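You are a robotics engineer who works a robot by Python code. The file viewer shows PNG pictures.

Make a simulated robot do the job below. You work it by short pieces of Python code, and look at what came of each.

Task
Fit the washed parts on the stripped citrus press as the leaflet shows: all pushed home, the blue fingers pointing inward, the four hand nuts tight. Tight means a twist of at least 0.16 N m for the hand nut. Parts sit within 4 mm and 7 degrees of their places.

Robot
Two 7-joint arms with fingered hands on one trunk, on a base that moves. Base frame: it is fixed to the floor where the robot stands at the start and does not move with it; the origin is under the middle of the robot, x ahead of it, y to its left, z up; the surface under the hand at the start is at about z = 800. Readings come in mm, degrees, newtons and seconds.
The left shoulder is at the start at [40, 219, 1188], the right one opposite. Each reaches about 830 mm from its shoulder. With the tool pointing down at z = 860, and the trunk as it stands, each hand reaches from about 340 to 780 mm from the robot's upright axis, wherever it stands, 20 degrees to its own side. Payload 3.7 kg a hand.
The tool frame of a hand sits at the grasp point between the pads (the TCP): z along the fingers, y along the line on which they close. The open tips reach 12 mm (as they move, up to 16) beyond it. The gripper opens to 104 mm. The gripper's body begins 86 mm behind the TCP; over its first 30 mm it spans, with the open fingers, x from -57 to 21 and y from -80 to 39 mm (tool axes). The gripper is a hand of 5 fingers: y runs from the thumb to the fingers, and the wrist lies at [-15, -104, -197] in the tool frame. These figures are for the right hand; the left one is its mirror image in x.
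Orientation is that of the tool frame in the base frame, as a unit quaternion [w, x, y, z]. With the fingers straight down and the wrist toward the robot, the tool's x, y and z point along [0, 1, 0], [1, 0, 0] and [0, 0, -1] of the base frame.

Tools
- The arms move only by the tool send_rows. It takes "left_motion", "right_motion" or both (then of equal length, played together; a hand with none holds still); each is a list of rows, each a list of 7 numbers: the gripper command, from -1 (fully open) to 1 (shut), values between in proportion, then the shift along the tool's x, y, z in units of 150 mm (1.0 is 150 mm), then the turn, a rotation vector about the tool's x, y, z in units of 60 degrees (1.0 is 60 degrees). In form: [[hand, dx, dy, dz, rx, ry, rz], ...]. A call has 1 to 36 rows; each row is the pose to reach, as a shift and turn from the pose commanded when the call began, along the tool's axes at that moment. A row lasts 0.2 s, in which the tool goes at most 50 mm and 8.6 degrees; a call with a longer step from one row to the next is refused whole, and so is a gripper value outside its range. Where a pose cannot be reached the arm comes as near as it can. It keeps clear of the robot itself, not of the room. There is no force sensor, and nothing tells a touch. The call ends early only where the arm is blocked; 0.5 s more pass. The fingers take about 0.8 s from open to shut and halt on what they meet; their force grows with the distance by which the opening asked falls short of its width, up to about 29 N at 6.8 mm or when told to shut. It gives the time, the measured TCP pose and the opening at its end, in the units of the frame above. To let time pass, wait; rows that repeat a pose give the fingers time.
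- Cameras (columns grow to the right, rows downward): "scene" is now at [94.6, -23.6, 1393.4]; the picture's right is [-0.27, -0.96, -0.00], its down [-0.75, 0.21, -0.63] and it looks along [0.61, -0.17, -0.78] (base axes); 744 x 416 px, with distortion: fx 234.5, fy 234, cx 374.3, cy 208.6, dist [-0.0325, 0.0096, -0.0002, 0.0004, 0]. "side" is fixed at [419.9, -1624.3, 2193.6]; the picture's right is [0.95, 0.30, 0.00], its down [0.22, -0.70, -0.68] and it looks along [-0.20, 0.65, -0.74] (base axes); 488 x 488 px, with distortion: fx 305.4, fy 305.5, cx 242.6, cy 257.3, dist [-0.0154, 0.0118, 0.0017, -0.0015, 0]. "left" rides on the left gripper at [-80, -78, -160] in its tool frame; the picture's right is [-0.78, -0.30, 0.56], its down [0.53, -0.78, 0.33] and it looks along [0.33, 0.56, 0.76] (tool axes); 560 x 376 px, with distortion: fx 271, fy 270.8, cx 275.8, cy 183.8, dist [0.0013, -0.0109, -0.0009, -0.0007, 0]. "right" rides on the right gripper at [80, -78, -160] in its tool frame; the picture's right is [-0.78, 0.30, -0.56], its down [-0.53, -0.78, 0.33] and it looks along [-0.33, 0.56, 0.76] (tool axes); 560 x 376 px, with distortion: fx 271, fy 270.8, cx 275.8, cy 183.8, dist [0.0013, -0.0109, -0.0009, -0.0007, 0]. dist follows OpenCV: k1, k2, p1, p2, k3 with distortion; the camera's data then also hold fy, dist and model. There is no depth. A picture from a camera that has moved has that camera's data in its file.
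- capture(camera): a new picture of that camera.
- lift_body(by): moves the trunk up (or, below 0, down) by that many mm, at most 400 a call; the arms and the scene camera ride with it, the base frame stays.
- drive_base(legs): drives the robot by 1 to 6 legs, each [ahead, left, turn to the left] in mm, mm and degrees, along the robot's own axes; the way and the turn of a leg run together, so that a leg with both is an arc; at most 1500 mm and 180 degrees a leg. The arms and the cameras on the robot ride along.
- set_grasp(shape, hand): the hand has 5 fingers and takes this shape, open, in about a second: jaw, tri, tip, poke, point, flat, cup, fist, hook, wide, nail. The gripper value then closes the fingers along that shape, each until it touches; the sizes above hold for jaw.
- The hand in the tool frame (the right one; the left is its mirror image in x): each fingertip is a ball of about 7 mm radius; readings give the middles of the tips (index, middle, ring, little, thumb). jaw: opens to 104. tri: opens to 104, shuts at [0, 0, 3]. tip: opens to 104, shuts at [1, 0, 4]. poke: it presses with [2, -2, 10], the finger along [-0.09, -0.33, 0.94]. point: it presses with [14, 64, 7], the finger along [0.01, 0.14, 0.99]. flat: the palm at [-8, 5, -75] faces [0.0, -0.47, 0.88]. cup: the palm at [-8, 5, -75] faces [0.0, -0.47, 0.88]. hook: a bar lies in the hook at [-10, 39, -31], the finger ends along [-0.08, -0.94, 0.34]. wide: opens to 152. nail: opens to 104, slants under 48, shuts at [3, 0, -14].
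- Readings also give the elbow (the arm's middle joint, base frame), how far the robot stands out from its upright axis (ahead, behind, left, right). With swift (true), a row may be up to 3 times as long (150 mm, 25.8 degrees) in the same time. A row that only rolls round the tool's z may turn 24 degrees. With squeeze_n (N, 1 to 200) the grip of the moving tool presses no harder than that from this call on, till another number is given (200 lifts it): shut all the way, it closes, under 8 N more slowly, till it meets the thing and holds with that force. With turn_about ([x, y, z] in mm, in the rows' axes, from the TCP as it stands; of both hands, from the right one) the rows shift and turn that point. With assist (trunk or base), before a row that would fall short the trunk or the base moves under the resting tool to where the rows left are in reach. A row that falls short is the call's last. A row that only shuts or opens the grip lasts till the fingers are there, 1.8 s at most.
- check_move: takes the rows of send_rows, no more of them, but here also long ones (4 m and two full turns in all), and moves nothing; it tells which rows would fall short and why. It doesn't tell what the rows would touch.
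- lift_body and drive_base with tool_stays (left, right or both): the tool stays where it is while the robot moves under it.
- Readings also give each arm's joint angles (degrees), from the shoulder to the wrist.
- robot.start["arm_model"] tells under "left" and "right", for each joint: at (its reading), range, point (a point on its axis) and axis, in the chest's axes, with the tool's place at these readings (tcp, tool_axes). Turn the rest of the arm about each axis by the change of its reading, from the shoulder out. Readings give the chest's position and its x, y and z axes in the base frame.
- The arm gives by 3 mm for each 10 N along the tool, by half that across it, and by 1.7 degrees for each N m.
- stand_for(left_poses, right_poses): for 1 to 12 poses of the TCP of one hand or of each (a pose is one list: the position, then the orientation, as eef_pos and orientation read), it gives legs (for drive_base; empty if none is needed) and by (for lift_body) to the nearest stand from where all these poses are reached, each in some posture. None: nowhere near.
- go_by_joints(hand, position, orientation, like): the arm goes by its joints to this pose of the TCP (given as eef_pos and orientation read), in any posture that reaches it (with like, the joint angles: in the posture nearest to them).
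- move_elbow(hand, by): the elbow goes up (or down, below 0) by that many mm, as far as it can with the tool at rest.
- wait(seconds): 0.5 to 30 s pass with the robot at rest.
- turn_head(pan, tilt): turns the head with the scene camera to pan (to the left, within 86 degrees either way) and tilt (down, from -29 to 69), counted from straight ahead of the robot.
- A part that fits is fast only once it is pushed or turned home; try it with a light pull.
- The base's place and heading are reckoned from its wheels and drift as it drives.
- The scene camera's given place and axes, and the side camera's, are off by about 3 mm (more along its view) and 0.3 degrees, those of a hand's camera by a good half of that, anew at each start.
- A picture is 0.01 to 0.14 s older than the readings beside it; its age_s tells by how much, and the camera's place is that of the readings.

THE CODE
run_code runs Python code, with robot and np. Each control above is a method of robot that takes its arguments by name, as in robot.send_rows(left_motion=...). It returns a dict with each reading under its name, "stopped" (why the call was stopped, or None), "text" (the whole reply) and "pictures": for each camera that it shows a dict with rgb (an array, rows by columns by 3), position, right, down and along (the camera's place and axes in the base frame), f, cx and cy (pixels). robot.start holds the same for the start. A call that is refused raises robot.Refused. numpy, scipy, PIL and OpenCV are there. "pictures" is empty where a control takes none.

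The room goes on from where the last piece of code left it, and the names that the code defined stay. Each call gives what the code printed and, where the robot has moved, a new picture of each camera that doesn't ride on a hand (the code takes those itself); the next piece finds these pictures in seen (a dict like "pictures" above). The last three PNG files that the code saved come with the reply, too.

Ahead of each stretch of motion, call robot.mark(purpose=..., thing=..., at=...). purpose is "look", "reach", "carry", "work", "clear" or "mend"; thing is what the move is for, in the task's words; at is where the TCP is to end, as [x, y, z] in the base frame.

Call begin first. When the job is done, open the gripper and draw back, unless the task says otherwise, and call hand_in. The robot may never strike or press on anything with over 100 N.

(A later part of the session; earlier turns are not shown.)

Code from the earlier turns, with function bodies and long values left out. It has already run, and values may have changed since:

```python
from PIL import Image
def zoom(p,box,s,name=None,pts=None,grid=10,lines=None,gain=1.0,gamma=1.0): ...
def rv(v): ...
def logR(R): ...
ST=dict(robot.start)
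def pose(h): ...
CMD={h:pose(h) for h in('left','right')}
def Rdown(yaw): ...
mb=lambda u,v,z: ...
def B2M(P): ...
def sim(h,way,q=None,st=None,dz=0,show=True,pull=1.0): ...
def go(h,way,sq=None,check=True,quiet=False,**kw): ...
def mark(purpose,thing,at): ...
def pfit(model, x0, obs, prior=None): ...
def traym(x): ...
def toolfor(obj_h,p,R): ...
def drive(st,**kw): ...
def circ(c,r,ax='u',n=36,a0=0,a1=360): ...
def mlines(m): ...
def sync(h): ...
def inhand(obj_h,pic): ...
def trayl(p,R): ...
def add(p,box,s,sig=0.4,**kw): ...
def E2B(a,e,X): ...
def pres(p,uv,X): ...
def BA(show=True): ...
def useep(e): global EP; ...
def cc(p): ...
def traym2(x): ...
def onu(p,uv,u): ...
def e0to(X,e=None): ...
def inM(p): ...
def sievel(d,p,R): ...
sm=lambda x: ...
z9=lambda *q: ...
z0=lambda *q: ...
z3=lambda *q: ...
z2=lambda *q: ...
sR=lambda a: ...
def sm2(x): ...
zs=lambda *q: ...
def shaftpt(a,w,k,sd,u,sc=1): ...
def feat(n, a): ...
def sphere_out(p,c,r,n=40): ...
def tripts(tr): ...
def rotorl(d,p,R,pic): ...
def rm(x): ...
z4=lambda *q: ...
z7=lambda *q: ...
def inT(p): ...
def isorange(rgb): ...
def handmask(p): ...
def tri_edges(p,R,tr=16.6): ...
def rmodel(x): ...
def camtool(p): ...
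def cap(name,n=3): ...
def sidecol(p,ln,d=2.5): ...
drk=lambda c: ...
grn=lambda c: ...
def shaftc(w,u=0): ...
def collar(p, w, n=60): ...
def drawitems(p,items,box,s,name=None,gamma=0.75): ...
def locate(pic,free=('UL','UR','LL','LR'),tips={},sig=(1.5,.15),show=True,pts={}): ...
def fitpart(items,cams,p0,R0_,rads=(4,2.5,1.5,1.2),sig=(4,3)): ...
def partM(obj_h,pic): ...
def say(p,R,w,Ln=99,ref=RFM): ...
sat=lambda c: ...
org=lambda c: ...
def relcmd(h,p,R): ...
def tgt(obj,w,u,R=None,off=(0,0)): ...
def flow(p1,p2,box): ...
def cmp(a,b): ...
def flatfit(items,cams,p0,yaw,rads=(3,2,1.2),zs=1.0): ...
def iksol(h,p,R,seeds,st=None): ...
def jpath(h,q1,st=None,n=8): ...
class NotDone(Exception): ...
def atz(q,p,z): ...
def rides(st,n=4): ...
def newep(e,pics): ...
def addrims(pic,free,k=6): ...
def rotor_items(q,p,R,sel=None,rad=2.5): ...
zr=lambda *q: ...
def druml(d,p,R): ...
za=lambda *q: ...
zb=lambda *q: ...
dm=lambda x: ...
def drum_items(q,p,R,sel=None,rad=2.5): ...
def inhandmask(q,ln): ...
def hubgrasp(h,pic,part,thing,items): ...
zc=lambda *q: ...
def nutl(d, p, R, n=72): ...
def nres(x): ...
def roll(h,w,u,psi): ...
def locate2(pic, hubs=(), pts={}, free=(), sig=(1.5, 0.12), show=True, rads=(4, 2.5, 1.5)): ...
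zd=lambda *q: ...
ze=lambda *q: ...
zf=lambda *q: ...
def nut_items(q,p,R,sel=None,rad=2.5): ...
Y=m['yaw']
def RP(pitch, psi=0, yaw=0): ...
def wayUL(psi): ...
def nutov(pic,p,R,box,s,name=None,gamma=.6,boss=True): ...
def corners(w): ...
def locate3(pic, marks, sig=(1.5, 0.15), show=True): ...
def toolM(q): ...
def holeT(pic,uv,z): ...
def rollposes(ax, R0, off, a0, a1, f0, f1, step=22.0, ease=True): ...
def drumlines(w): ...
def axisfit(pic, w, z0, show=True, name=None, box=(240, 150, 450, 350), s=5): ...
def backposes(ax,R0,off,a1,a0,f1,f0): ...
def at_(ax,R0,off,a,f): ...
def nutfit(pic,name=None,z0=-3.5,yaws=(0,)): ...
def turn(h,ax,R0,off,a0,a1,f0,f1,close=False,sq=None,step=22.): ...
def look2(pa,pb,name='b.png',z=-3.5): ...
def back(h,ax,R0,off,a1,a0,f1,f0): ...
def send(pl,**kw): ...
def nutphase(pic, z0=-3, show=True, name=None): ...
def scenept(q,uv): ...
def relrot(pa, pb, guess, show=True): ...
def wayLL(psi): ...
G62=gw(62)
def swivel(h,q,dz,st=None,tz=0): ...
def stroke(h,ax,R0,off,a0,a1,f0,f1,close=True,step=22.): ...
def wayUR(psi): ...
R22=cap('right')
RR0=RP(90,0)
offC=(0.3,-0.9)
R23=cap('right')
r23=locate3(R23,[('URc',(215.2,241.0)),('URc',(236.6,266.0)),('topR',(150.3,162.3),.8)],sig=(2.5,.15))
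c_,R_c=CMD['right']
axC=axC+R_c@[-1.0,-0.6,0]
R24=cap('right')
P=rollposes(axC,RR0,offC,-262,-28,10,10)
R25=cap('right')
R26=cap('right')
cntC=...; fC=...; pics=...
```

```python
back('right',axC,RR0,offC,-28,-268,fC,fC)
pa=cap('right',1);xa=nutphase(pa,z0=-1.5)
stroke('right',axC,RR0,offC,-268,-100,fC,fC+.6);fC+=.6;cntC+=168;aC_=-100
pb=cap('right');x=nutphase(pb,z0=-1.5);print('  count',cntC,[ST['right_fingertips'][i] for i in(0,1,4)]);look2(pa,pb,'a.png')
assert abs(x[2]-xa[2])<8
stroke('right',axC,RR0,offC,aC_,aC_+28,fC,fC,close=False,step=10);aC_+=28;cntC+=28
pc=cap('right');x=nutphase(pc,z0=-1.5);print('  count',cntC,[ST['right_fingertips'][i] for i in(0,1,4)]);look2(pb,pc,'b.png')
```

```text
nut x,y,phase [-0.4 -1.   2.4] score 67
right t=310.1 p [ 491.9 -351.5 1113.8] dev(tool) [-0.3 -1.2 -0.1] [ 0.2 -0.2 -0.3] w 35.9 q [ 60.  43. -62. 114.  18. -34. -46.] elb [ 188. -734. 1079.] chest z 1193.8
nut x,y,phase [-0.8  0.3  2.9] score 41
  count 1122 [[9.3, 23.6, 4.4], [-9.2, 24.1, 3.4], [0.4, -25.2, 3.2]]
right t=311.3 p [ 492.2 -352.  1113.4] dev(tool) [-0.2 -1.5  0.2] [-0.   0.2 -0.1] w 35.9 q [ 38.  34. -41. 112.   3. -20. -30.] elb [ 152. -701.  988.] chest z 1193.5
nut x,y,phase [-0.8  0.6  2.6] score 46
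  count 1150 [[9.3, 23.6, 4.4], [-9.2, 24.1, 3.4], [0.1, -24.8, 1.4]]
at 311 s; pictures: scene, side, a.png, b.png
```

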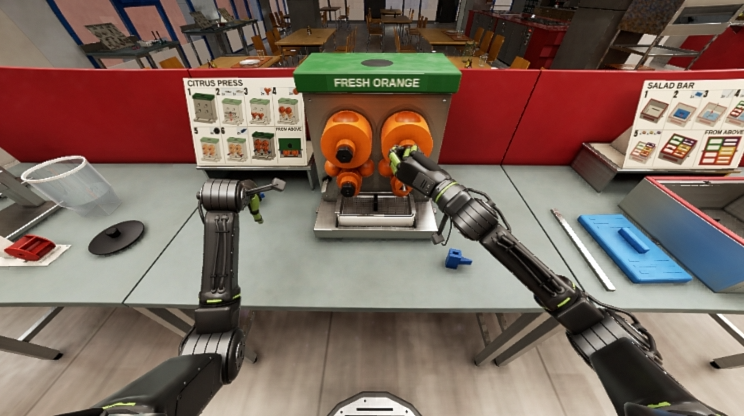

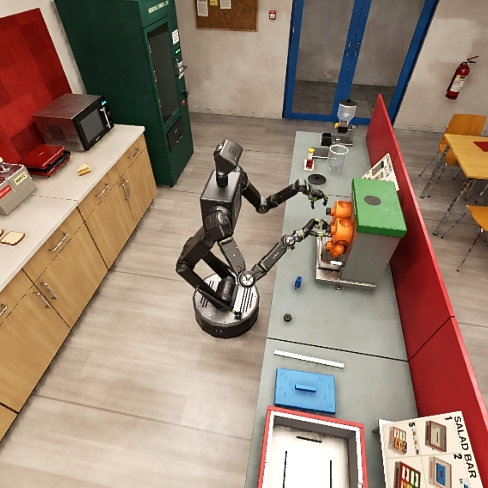

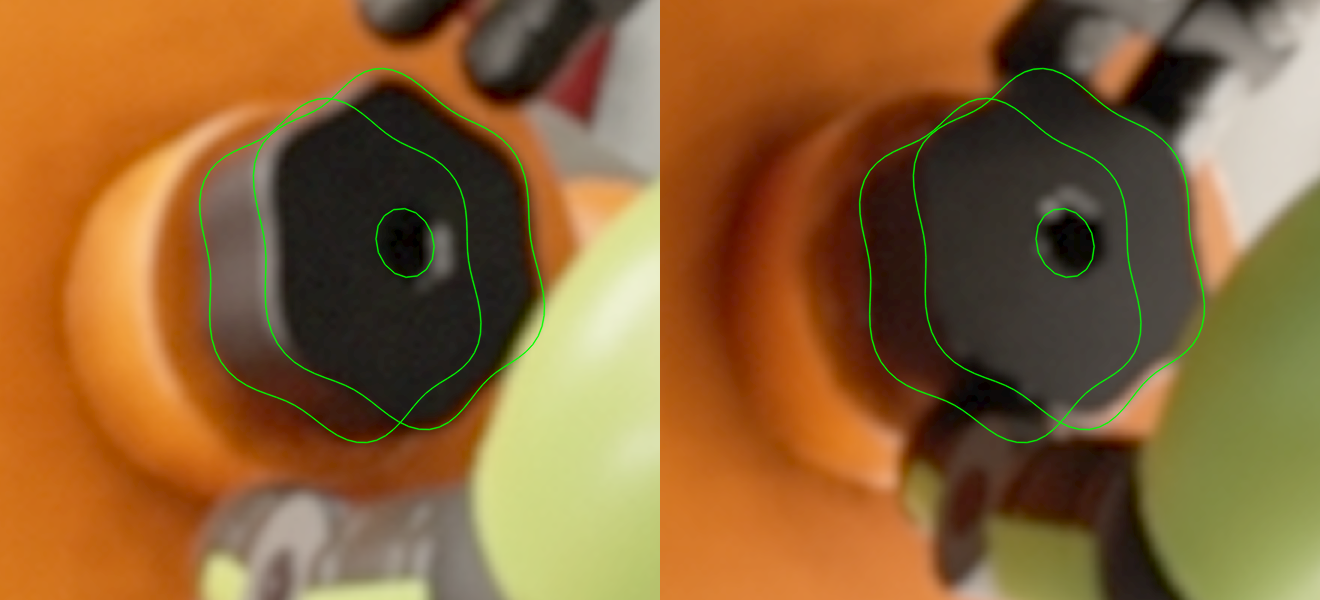

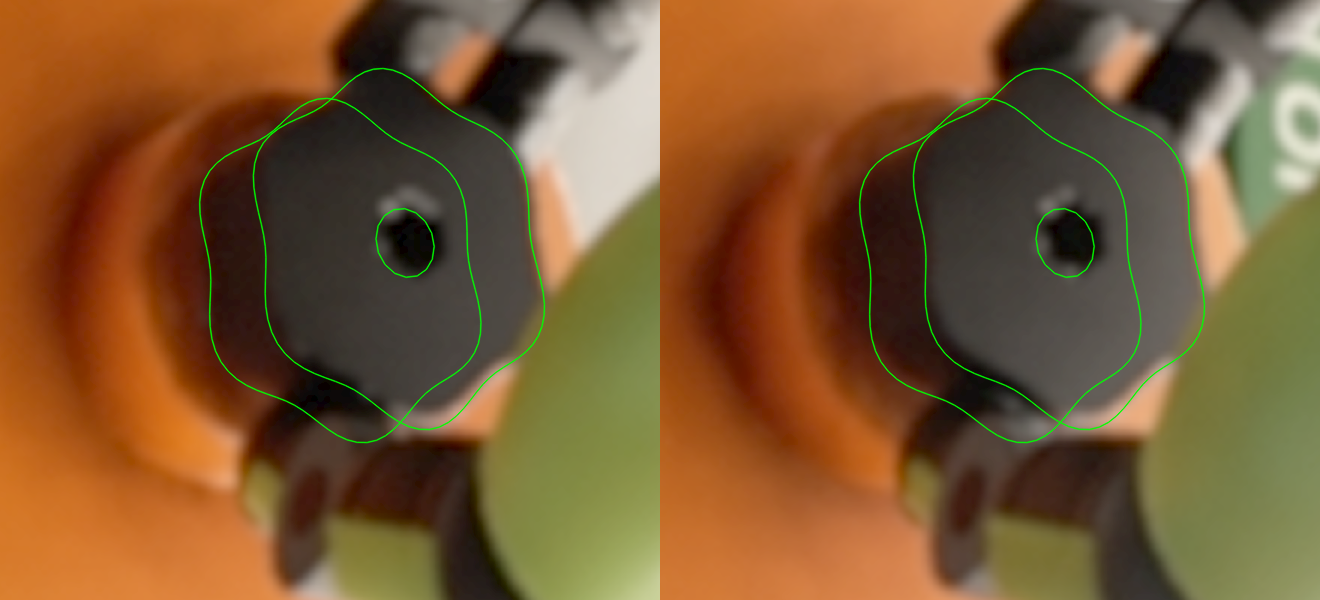

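```python
pb=pc
stroke('right',axC,RR0,offC,aC_,aC_+28,fC,fC,close=False,step=10);aC_+=28;cntC+=28
pc=cap('right');x=nutphase(pc,z0=-1.5);print('  count',cntC,[ST['right_fingertips'][i] for i in(0,1,4)]);look2(pb,pc,'b.png')
```

```text
right t=312.5 p [ 491.2 -350.4 1110.3] dev(tool) [ 3.  -2.3 -0.6] [ 0.   0.1 -0.8] w 34.7 q [ 22.  14. -24. 108.  -4.  -6. -24.] elb [  93. -613.  910.] chest z 1193.4
nut x,y,phase [  2.5  -2.6 -23.8] score 23
  count 1178 [[9.4, 23.1, 4.5], [-8.3, 24.6, 3.3], [-3.9, -24.5, 1.4]]
at 312 s; pictures: scene, side, b.png
```

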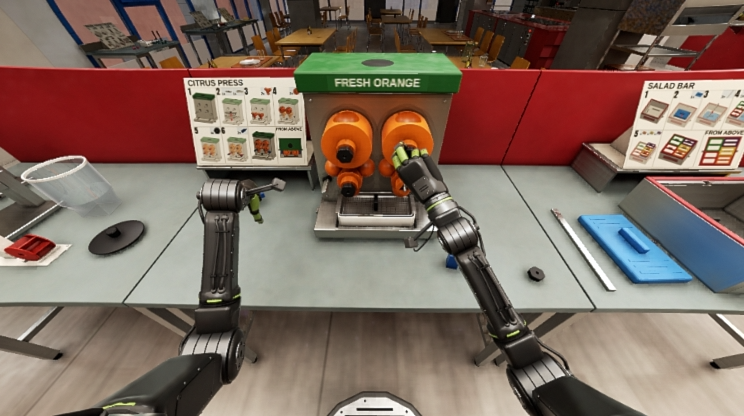

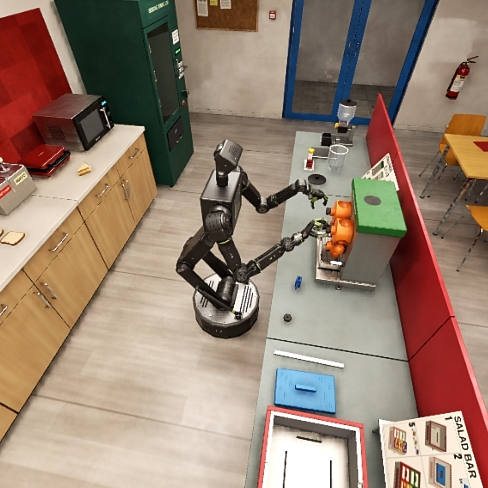

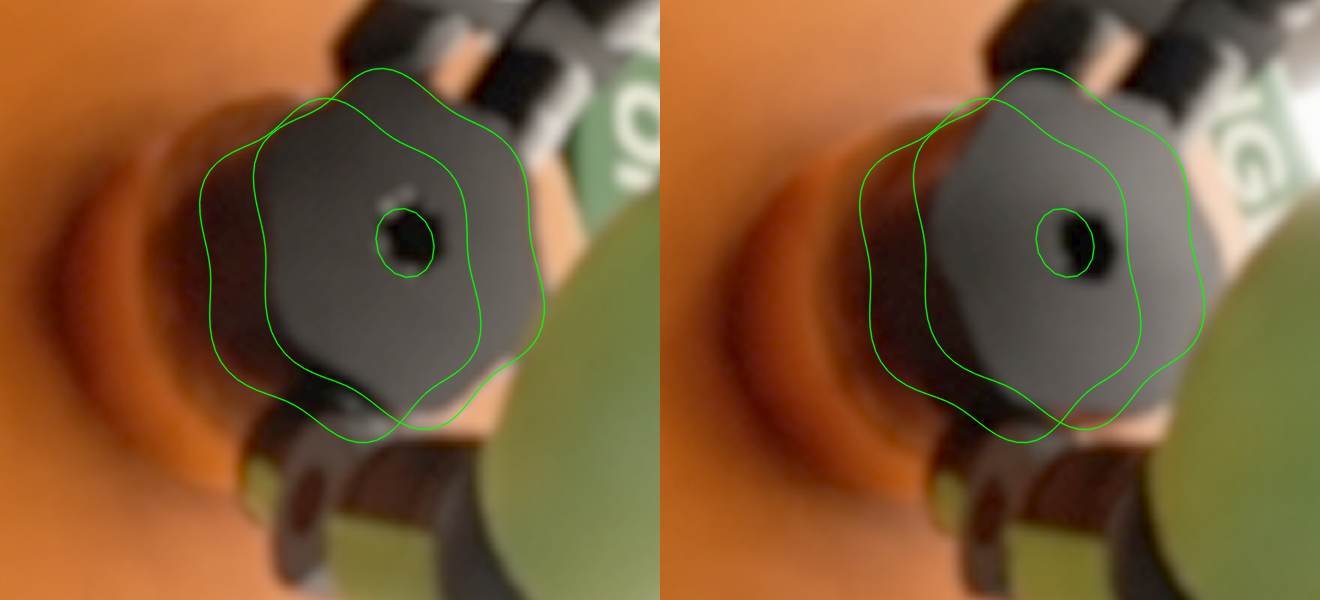

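```python
mark('clear','hand nut (upper right)',at_(axC,RR0,offC,aC_,-30)[0])
send({'right':([CMD['right']],[G62])},check=False)
pd=cap('right');x=relrot(pc,pd,0);print('twist about %.2f N m'%(x[5]/1.7));nutphase(pd,z0=-1.5);look2(pc,pd)
S81=cap('scene');s81=inM(S81)
pD,aD=flatfit(nut_items,[r23,s81],np.array([-267.3,-462.7,821]),-31,zs=.3)
a=drawitems(r23,fitpart.items,(475,30,535,90),10);b=drawitems(s81,fitpart.items,(520,255,555,290),17)
Image.fromarray(np.hstack([a[:595],b])).save('a.png')
```

```text
right t=314.0 p [ 491.7 -349.2 1111.6] dev(tool) [ 2.9 -0.6 -0. ] [-0.  -0.  -0.2] w 60.0 q [ 22.  14. -23. 108.  -4.  -6. -24.] elb [  90. -607.  911.] chest z 1193.4
moved [ 0.3  1.3 -0.2] turned [-0.17, 0.12, 0.63] n 154 res 0.29
twist about 0.37 N m
nut x,y,phase [  2.2  -2.6 -16.1] score 29
n 203 median |res| 0.35 inl 0.71
part at [-267.3 -463.1  818. ] yaw -36.8
at 314 s; pictures: scene, side, b.png, a.png
```

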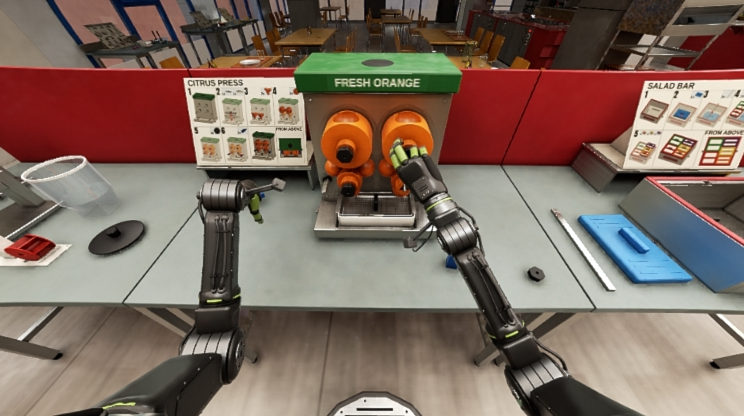

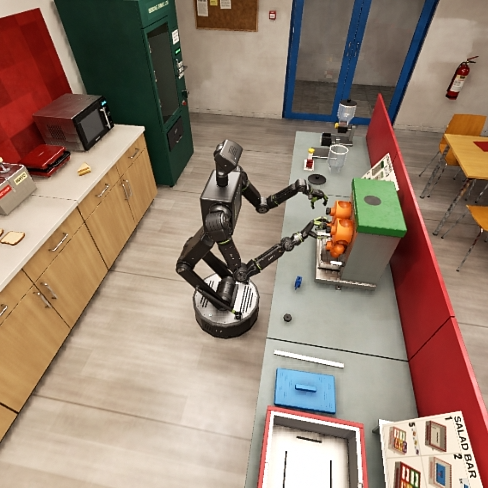

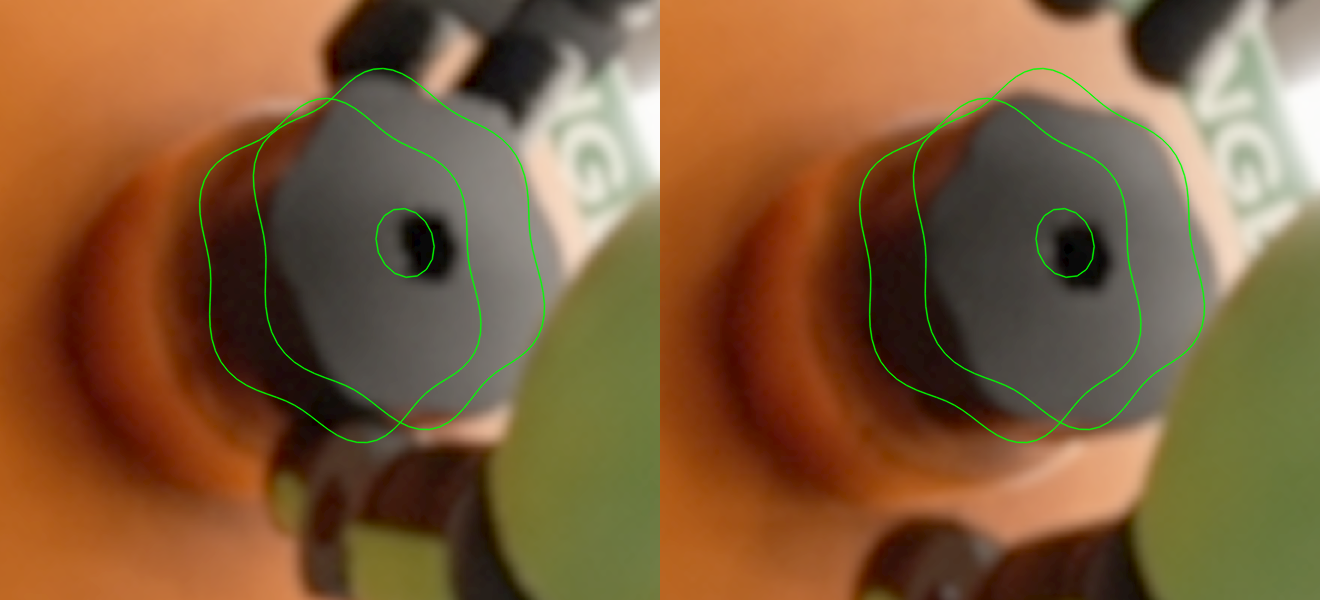

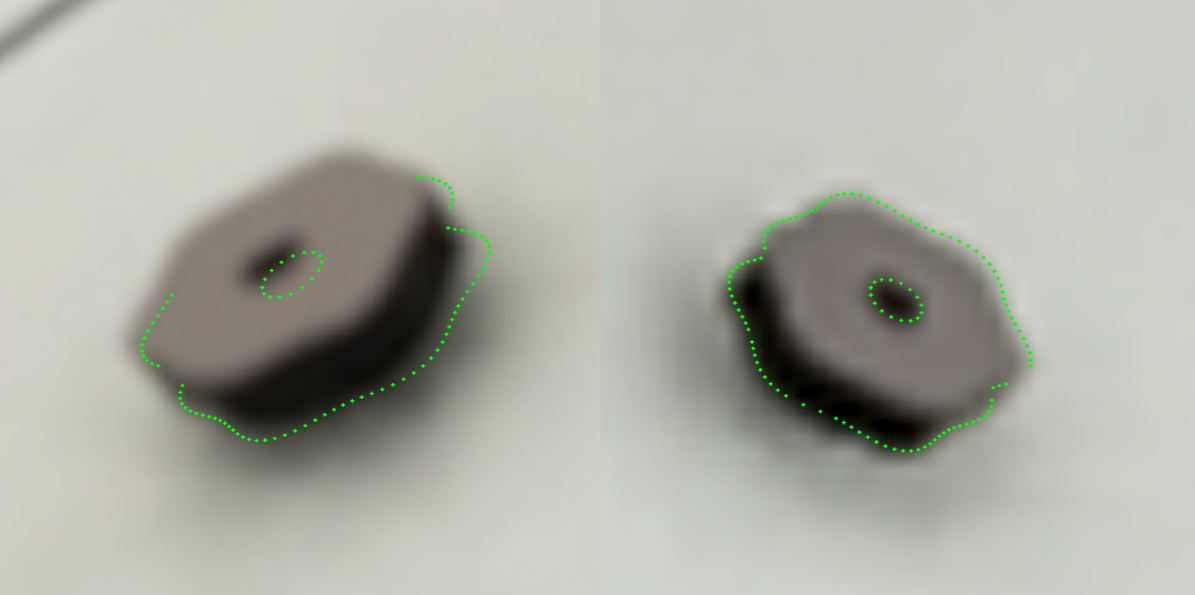

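```python
gD=mb(-267.3,-463,818.5);RD=Rdown(Y-33)
wD=[at_(axC,RR0,offC,aC_,-22),(mb(-200,-190,1070),RP(70,-35,-8)),(mb(-250,-410,930),RP(20,-5,-28)),(gD+[0,0,38],RD),(gD,RD,dict(v=18))]
q=sim('right',[w[:2] for w in wD])
mark('reach','hand nut (fourth, for the lower right)',gD)
go('right',wD,v=44,w=8,blend=25)
R27=cap('right');q=inT(R27);nD=fitpart(nut_items,[q],np.array([0,0,-1.5]),np.eye(3),sig=(4,2));print(nD[0].round(1),np.degrees(logR(nD[1])).round(1))
drawitems(q,fitpart.items,(180,120,380,290),5,'a.png');S82=cap('scene');zoom(S82,(280,100,500,290),5,'c.png',grid=0,gamma=.8)
```

```text
[ 460. -355. 1114.] [ 17.  15. -22. 114.  -4.  -8. -25.] elb [  69. -613.  905.] err 0.0 maxstep 3
   [ 428. -472. 1070.] [  4.  20.  -7. 130.   4. -29. -16.] elb [   2. -652.  897.] err 0.0 maxstep 4
   [ 403. -697.  930.] [  8.  13.  22. 122.   4. -77.   5.] elb [  20. -623.  892.] err 0.0 maxstep 4
   [ 392. -751.  856.] [ 13.  17.  26. 105.   5. -87.   8.] elb [  50. -643.  906.] err 0.0 maxstep 5
   [ 392. -751.  818.] [ 10.  15.  26. 101.   5. -81.   9.] elb [  35. -637.  900.] err 0.0 maxstep 3
right t=318.8 p [ 393.9 -750.8  819.8] dev(tool) [ 1.2  1.1 -1.3] [-0.2 -0.1 -0. ] w 60.0 q [ 10.  15.  26. 102.   4. -81.   9.] elb [  34. -639.  898.] chest z 1192.7
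n 109 median |res| 0.22 inl 0.89
[-0.8 -3.5 -0.8] [ 0.8 -0.8  2.4]
at 319 s; pictures: scene, side, a.png, c.png
```

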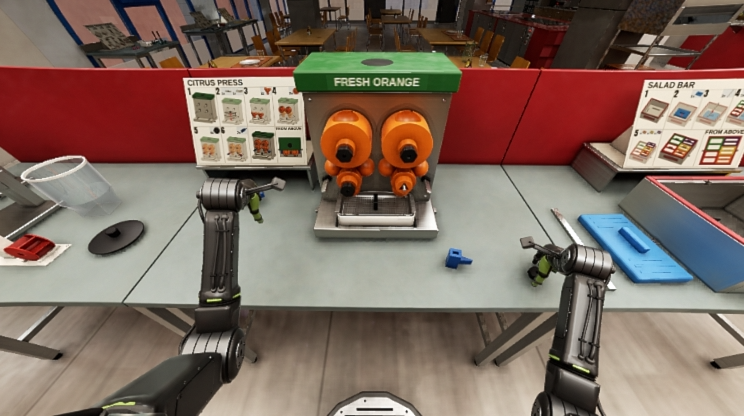

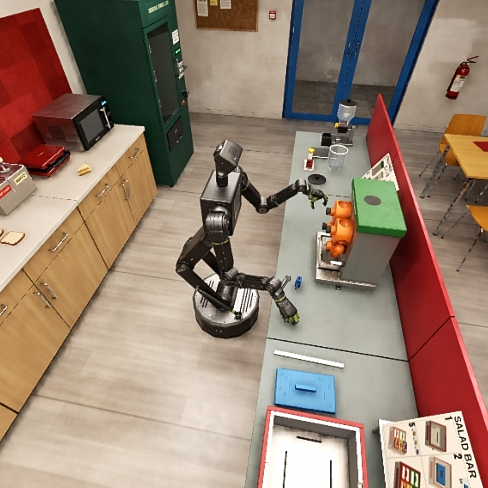

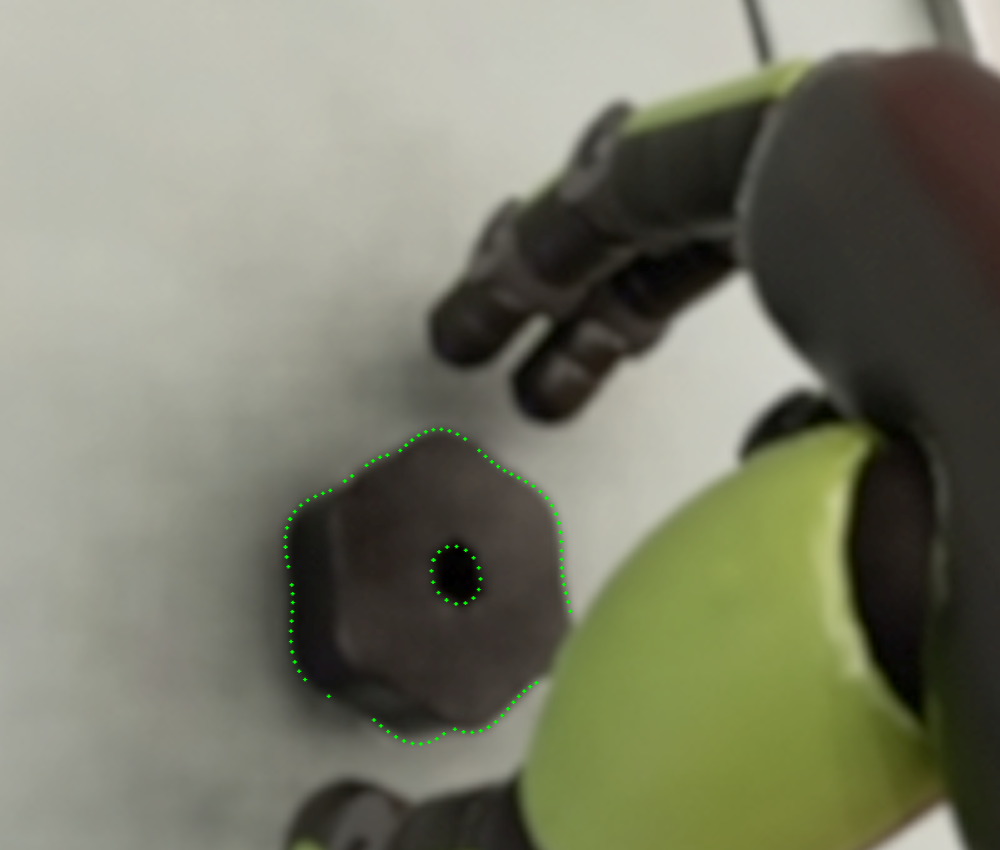

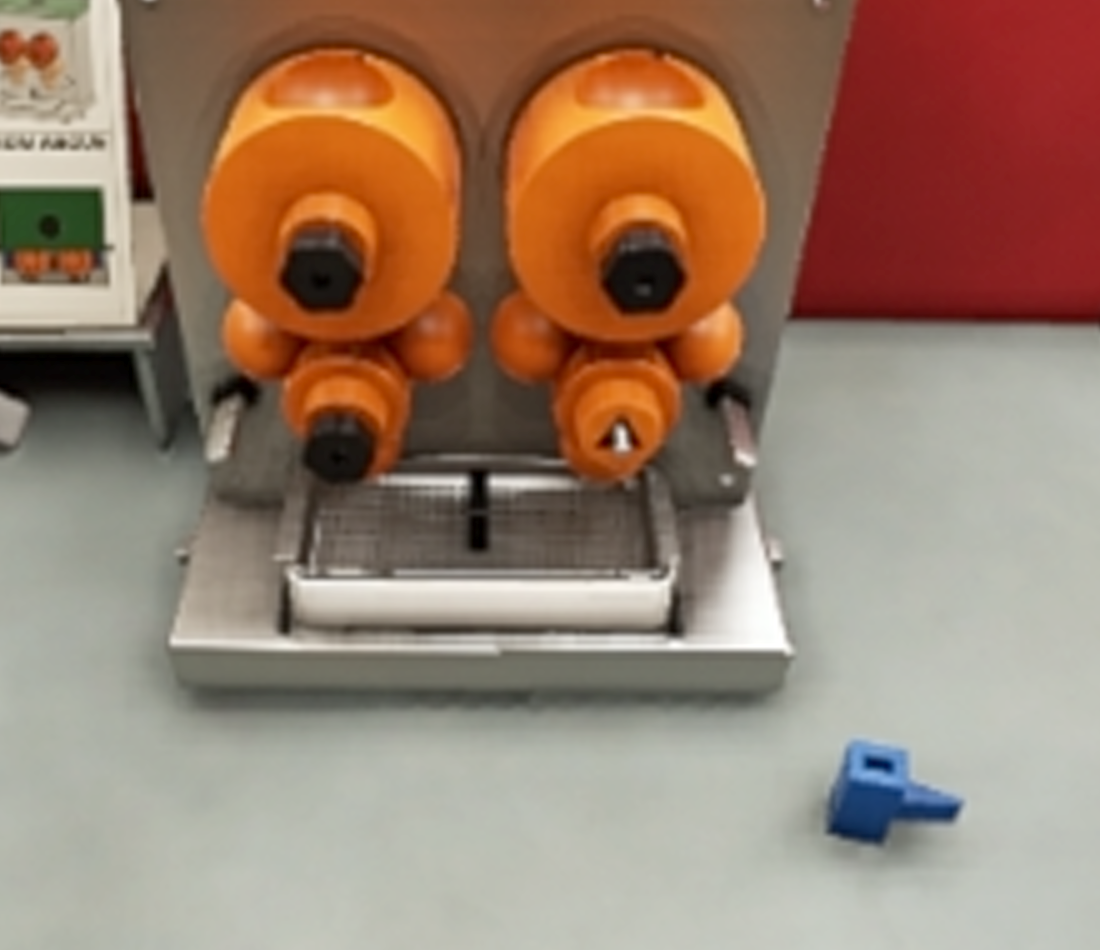

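```python
c,R=CMD['right'];gD=c+R@[-0.5,-3.0,0.5];RD=R@rv([0,0,2])
cLR=mb(*shaftc('LR',-168))+rv([0,0,Y])@[0,1.0,2.0]
way=[(gD+[0,0,45],RD),(mb(-225,-300,985),RP(48,-40,-16)),(mb(*shaftc('LR',-185))+[0,-25,0],RP(86,-100)),(cLR,RP(90,-110))]
q=sim('right',[(gD,RD)]+way);q=sim('right',[(cLR,RP(90,a)) for a in range(-140,-291,-30)],q=q)
```

```text
[ 389. -751.  818.] [ 10.  14.  26. 102.   3. -81.  10.] elb [  35. -633.  897.] err 0.0 maxstep 2
   [ 389. -751.  863.] [ 13.  17.  25. 107.   3. -89.  10.] elb [  52. -643.  905.] err 0.0 maxstep 4
   [ 416. -585.  985.] [ -4.  29.   9. 129.  26. -45. -20.] elb [ -29. -711.  918.] err 0.0 maxstep 4
   [ 430. -385.  999.] [ 24.  43. -41. 122.  16. -29. -63.] elb [  90. -744.  979.] err 0.0 maxstep 5
   [ 447. -357. 1001.] [ 31.  38. -47. 118.  13. -35. -69.] elb [ 119. -718.  979.] err 0.0 maxstep 4
   [ 447. -357. 1001.] [ 46.  37. -60. 120.  16. -61. -84.] elb [ 171. -706. 1019.] err 0.0 maxstep 4
   [ 447. -357. 1001.] [ 58.  30. -71. 117.  15. -83. -99.] elb [ 212. -668. 1050.] err 0.0 maxstep 4
   [ 447. -357. 1001.] [  68.   22.  -84.  111.   14. -101. -112.] elb [ 242. -623. 1080.] err 0.0 maxstep 4
   [ 447. -357. 1001.] [  81.   13. -106.  103.   20. -112. -117.] elb [ 266. -570. 1141.] err 0.0 maxstep 10
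   [ 447. -357. 1001.] [  97.   -5. -136.   95.   42. -112. -115.] elb [ 260. -475. 1218.] err 0.0 maxstep 7
   [ 447. -357. 1001.] [  99.   -9. -144.   93.   40. -112. -137.] elb [ 254. -455. 1228.] err 35.2 maxstep 5
at 319 s; pictures: none, as the robot has not moved
```

```python
send({'right':([(gD,RD),(gD,RD)],[G62,1.])},squeeze_n=20,check=False)
R28=cap('right');print(ST['right_fingertips']);assert 28<ST['right_width']<40
mark('carry','hand nut (lower right)',cLR)
go('right',way,v=44,w=8,blend=30)
R29=cap('right');print(ST['right_fingertips'],ST.get("right joints allow a turn about the tool's z of"))
look2(R28,R29,'a.png');zoom(R29,(0,0,560,376),2,'b.png',grid=0,gamma=.8);zoom(R29,(205,215,295,275),11,'c.png',gamma=.7)
```

```text
right t=320.9 p [ 390.  -750.9  819.2] dev(tool) [-0.1  0.7 -1.2] [-0.  -0.2 -0.2] w 30.6 q [ 10.  14.  26. 103.   2. -82.  10.] elb [  34. -635.  897.] chest z 1192.7
[[9.1, 21.4, 4.0], [-8.6, 22.9, 4.3], [-24.8, -7.2, -60.8], [-35.9, -7.1, -67.6], [-0.2, -26.2, 3.1]]
right t=326.0 p [ 446.3 -355.9  998.7] dev(tool) [ 1.7  1.4 -0.3] [-0.2 -0.  -0.1] w 30.6 q [ 31.  37. -47. 118.  13. -36. -70.] elb [ 120. -720.  975.] chest z 1191.4
[[9.1, 21.4, 4.0], [-8.7, 22.2, 3.4], [-25.7, -4.9, -65.0], [-37.0, -5.3, -69.4], [-0.2, -26.2, 3.1]] [130.0, -170.0]
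at 326 s; pictures: scene, side, a.png, b.png, c.png
```

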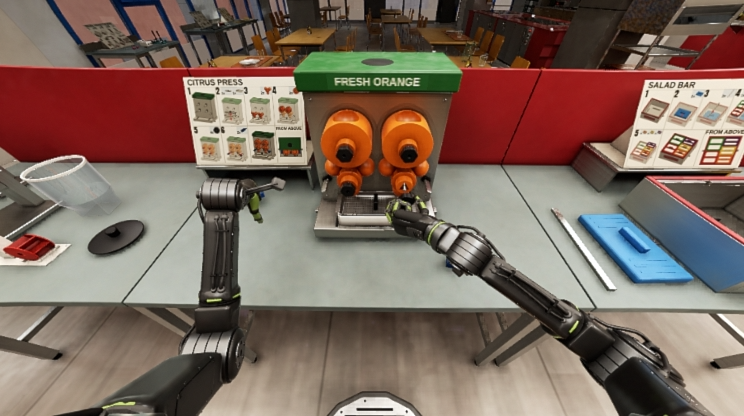

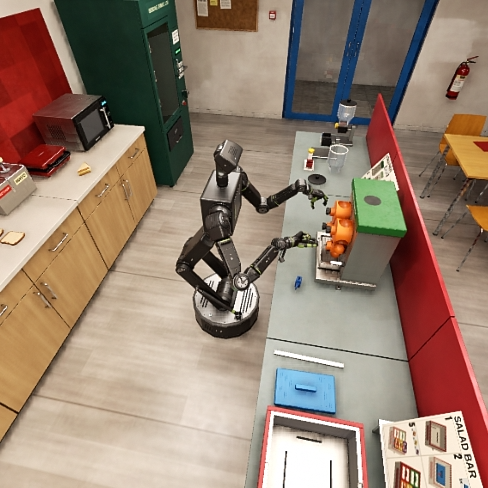

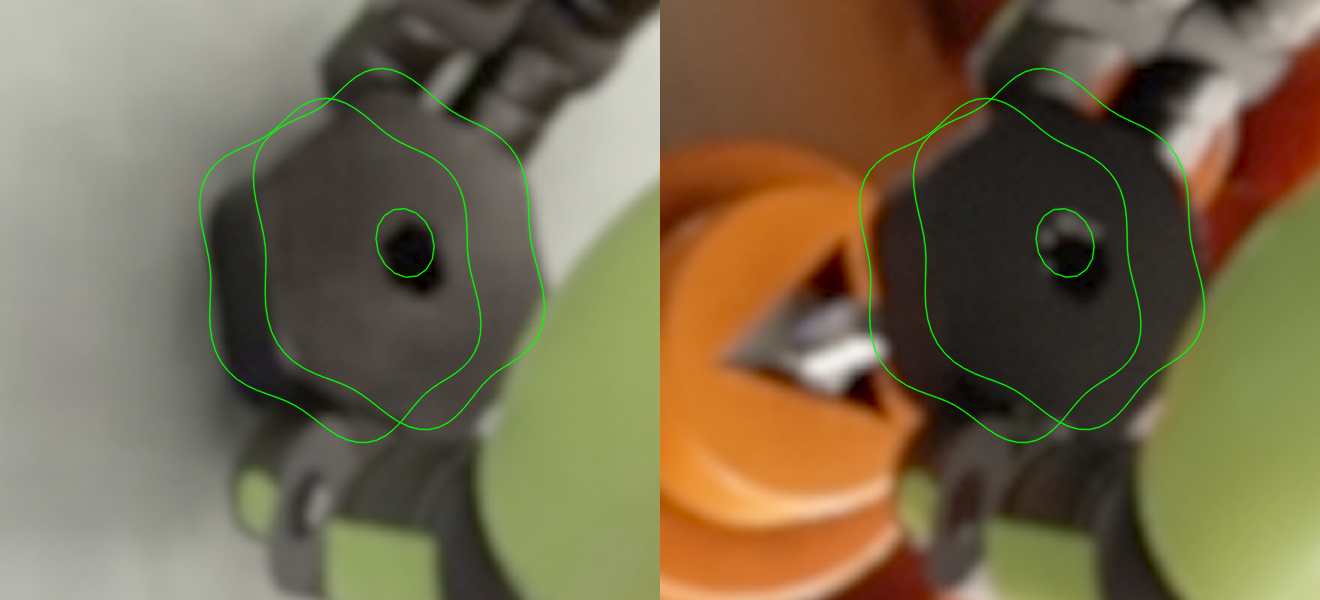

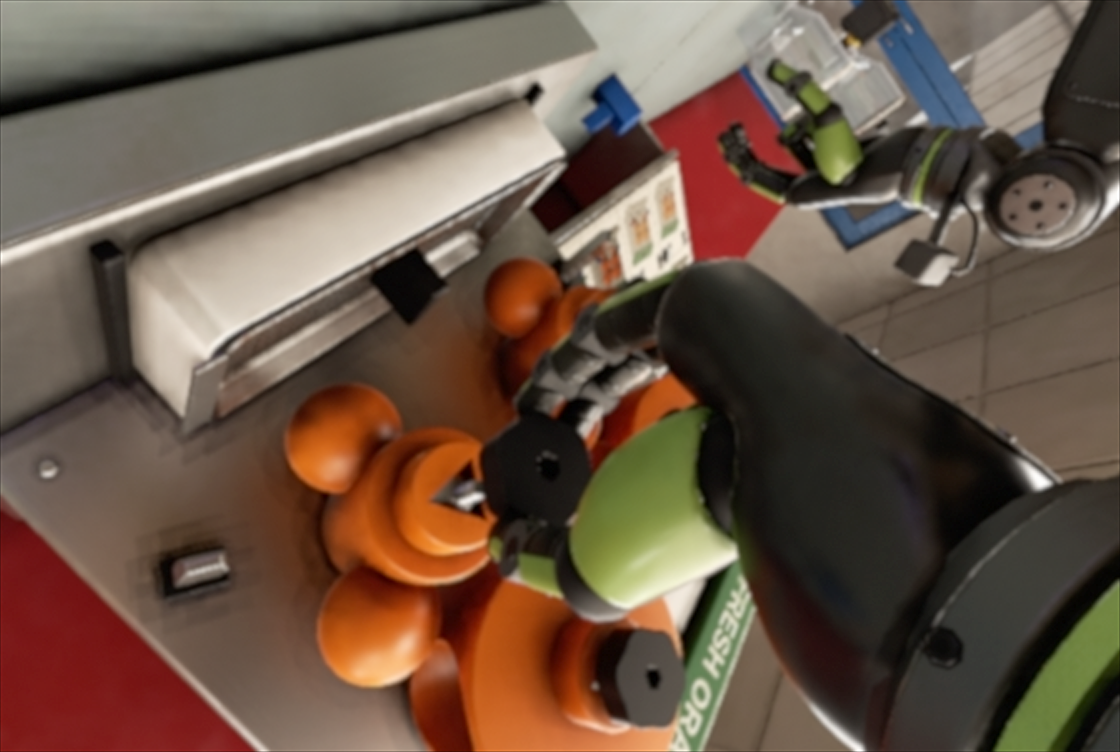

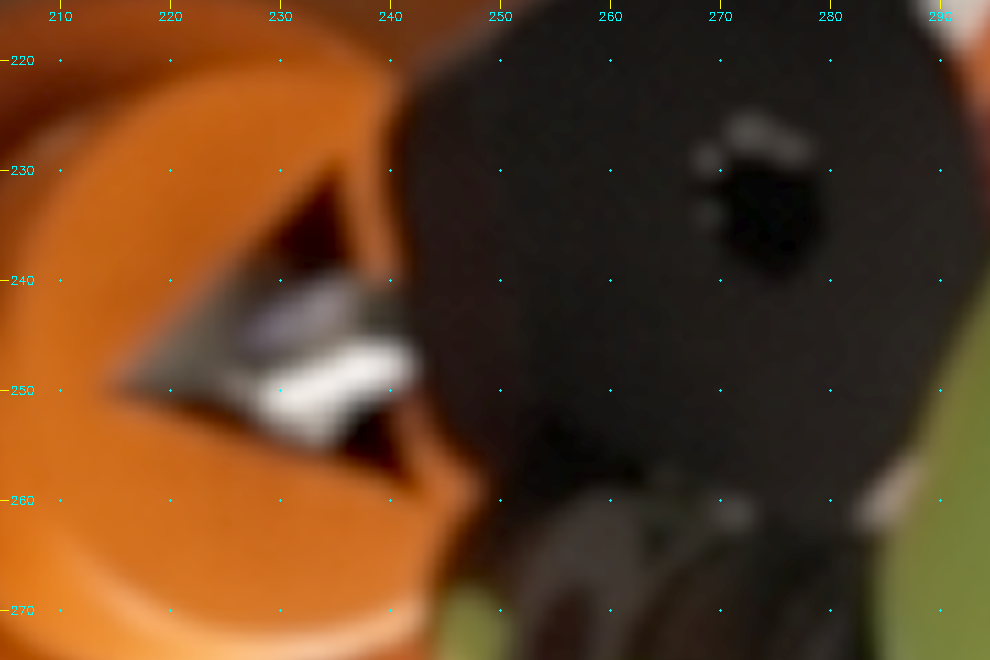

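```python
zoom(R29,(10,220,130,310),8,'a.png',gamma=.7);zoom(R29,(305,315,345,360),16,'b.png',gamma=.5)
for p in(R28,R29):
    q=inT(p);n_=fitpart(nut_items,[q],np.array([-2,-1.5,-1.5]),rv([0,0,-5]),sig=(4,3));print(n_[0].round(1),np.degrees(logR(n_[1])).round(1))
drawitems(q,fitpart.items,(200,180,320,280),8,'c.png')
print(holeT(R29,(273.8,232.6),-1.5),holeT(R22,(271.4,229.9),-1.5))
r29=locate3(R29,[('LRc',(213.6,249.8)),('LRc',(235.3,228)),('LRc',(243,259.6)),('scrR',(24,234),1),(shaftc('UR',-126.3),(327,338),1)],sig=(2.5,.15))
tp,tR=toolM(r29);print('tool M',tp.round(1),'cmd',B2M(CMD['right'][0]).round(1),'read',B2M(pose('right')[0]).round(1))
sD=tR.T@(shaftc('LR',-119.6)-tp);print('stud tip in tool',sD.round(1))
```

```text
n 64 median |res| 0.18 inl 0.97
[-1.5 -2.5 -2.7] [ 3.4 -2.7 -1.4]
n 41 median |res| 0.28 inl 0.88
[-4.1 -0.4  2.9] [-1.1 -4.8  0.5]
[-2.1 -1.4 -1.5] [ 0.3 -0.6 -1.5]
right corr [-2.31, 1.0, -1.96, -0.0, -0.08, 0.07] res px [[-0.0, 0.4], [0.2, 0.1], [0.2, 0.0], [-0.7, -1.1], [-0.8, -0.5]]
tool M [-169.   -78.   998.1] cmd [-168.   -77.  1000.8] read [-168.3  -76.3  998.7]
stud tip in tool [-0.7 -0.4 49.4]
at 326 s; pictures: a.png, b.png, c.png
```

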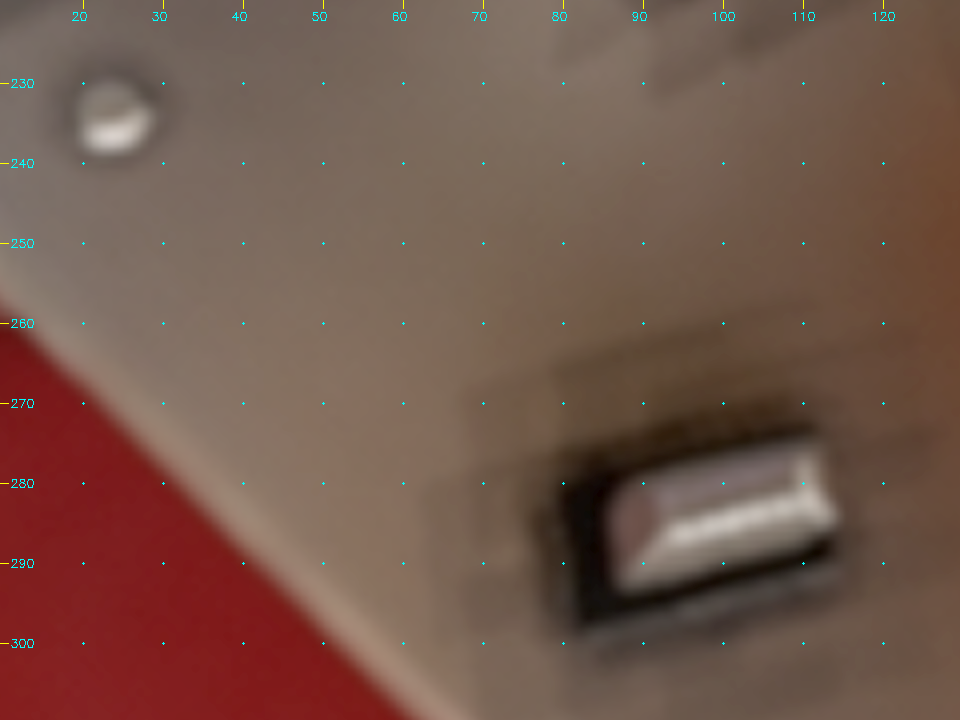

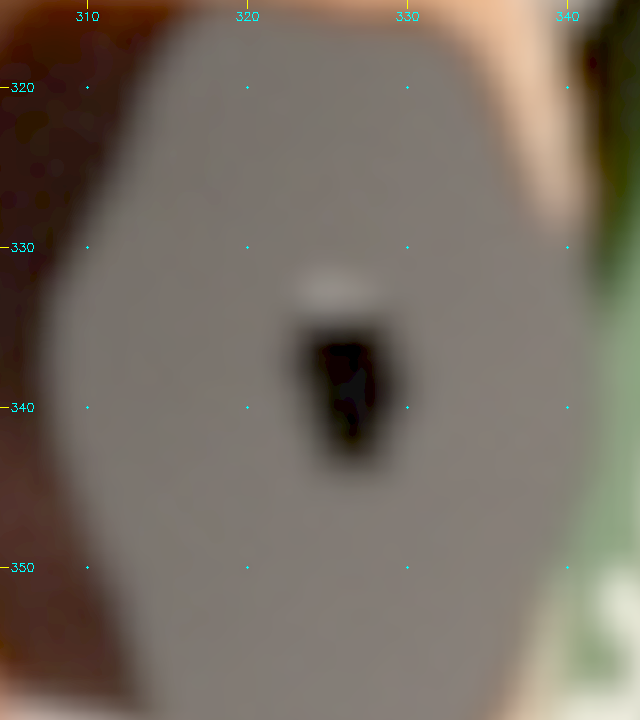

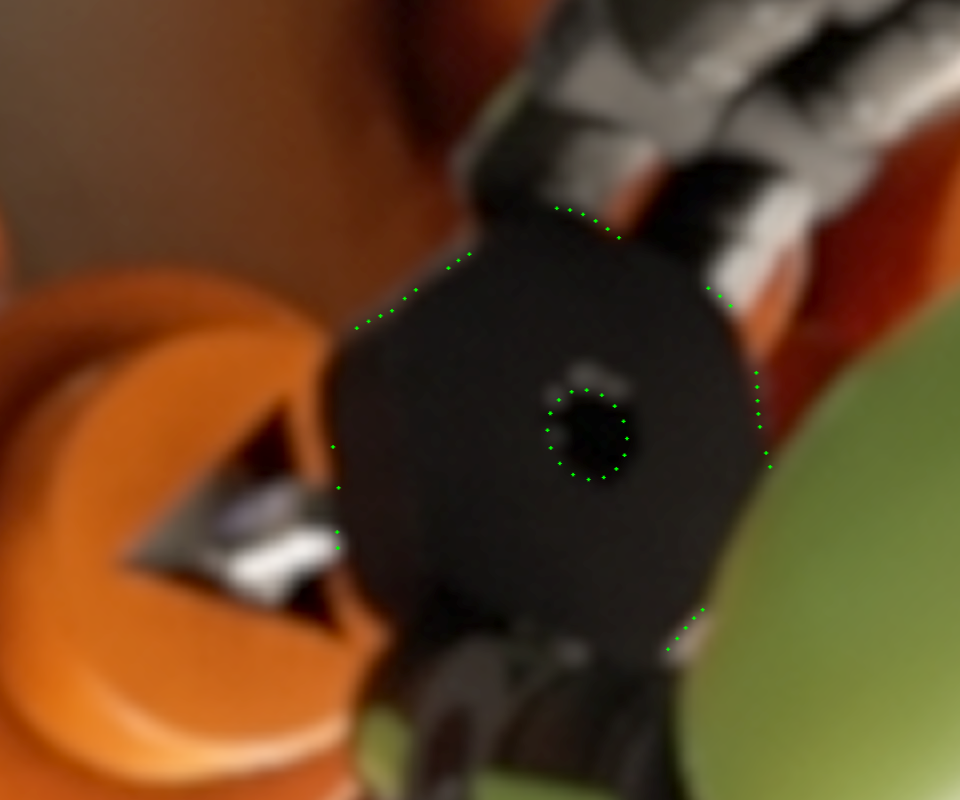

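```python
offD=(-2.0,-1.6);axD=mb(*shaftc('LR',-133))+rv([0,0,Y])@[0,0.8,2.0]
P=[at_(axD,RR0,offD,-117,-35)]+rollposes(axD,RR0,offD,-117,-262,-35,-35)
send({'right':(P,[1.]*len(P))})
R30=cap('right');print(ST['right_fingertips'],ST.get("right joints allow a turn about the tool's z of"))
bx=(205,190,305,280)
Image.fromarray(np.hstack([zoom(R23,bx,7,gamma=.7),zoom(R30,bx,7,gamma=.7)])).save('a.png');zoom(R30,(0,0,560,376),2,'b.png',grid=0,gamma=.8)
print(flow(R23,R30,(258,217,286,243)),flow(R23,R30,(232,215,256,252)),flow(R23,R30,(210,236,236,270)))
```

```text
right t=328.5 p [ 448.3 -356.9 1002.3] dev(tool) [-0.5 -1.5  1.6] [ 0.1  0.4 -0.2] w 29.4 q [  95.   -4. -134.   95.   38. -115. -119.] elb [ 260. -485. 1210.] chest z 1192.6
[[9.1, 21.4, 4.0], [-8.7, 22.2, 3.4], [-24.7, -4.2, -65.1], [-37.0, -5.3, -69.4], [-0.2, -26.2, 3.1]] [230.0, -10.0]
[-62.1  81. ] [ 3.8 -0.2] [ 3.3 -0.8]
at 328 s; pictures: scene, side, a.png, b.png
```

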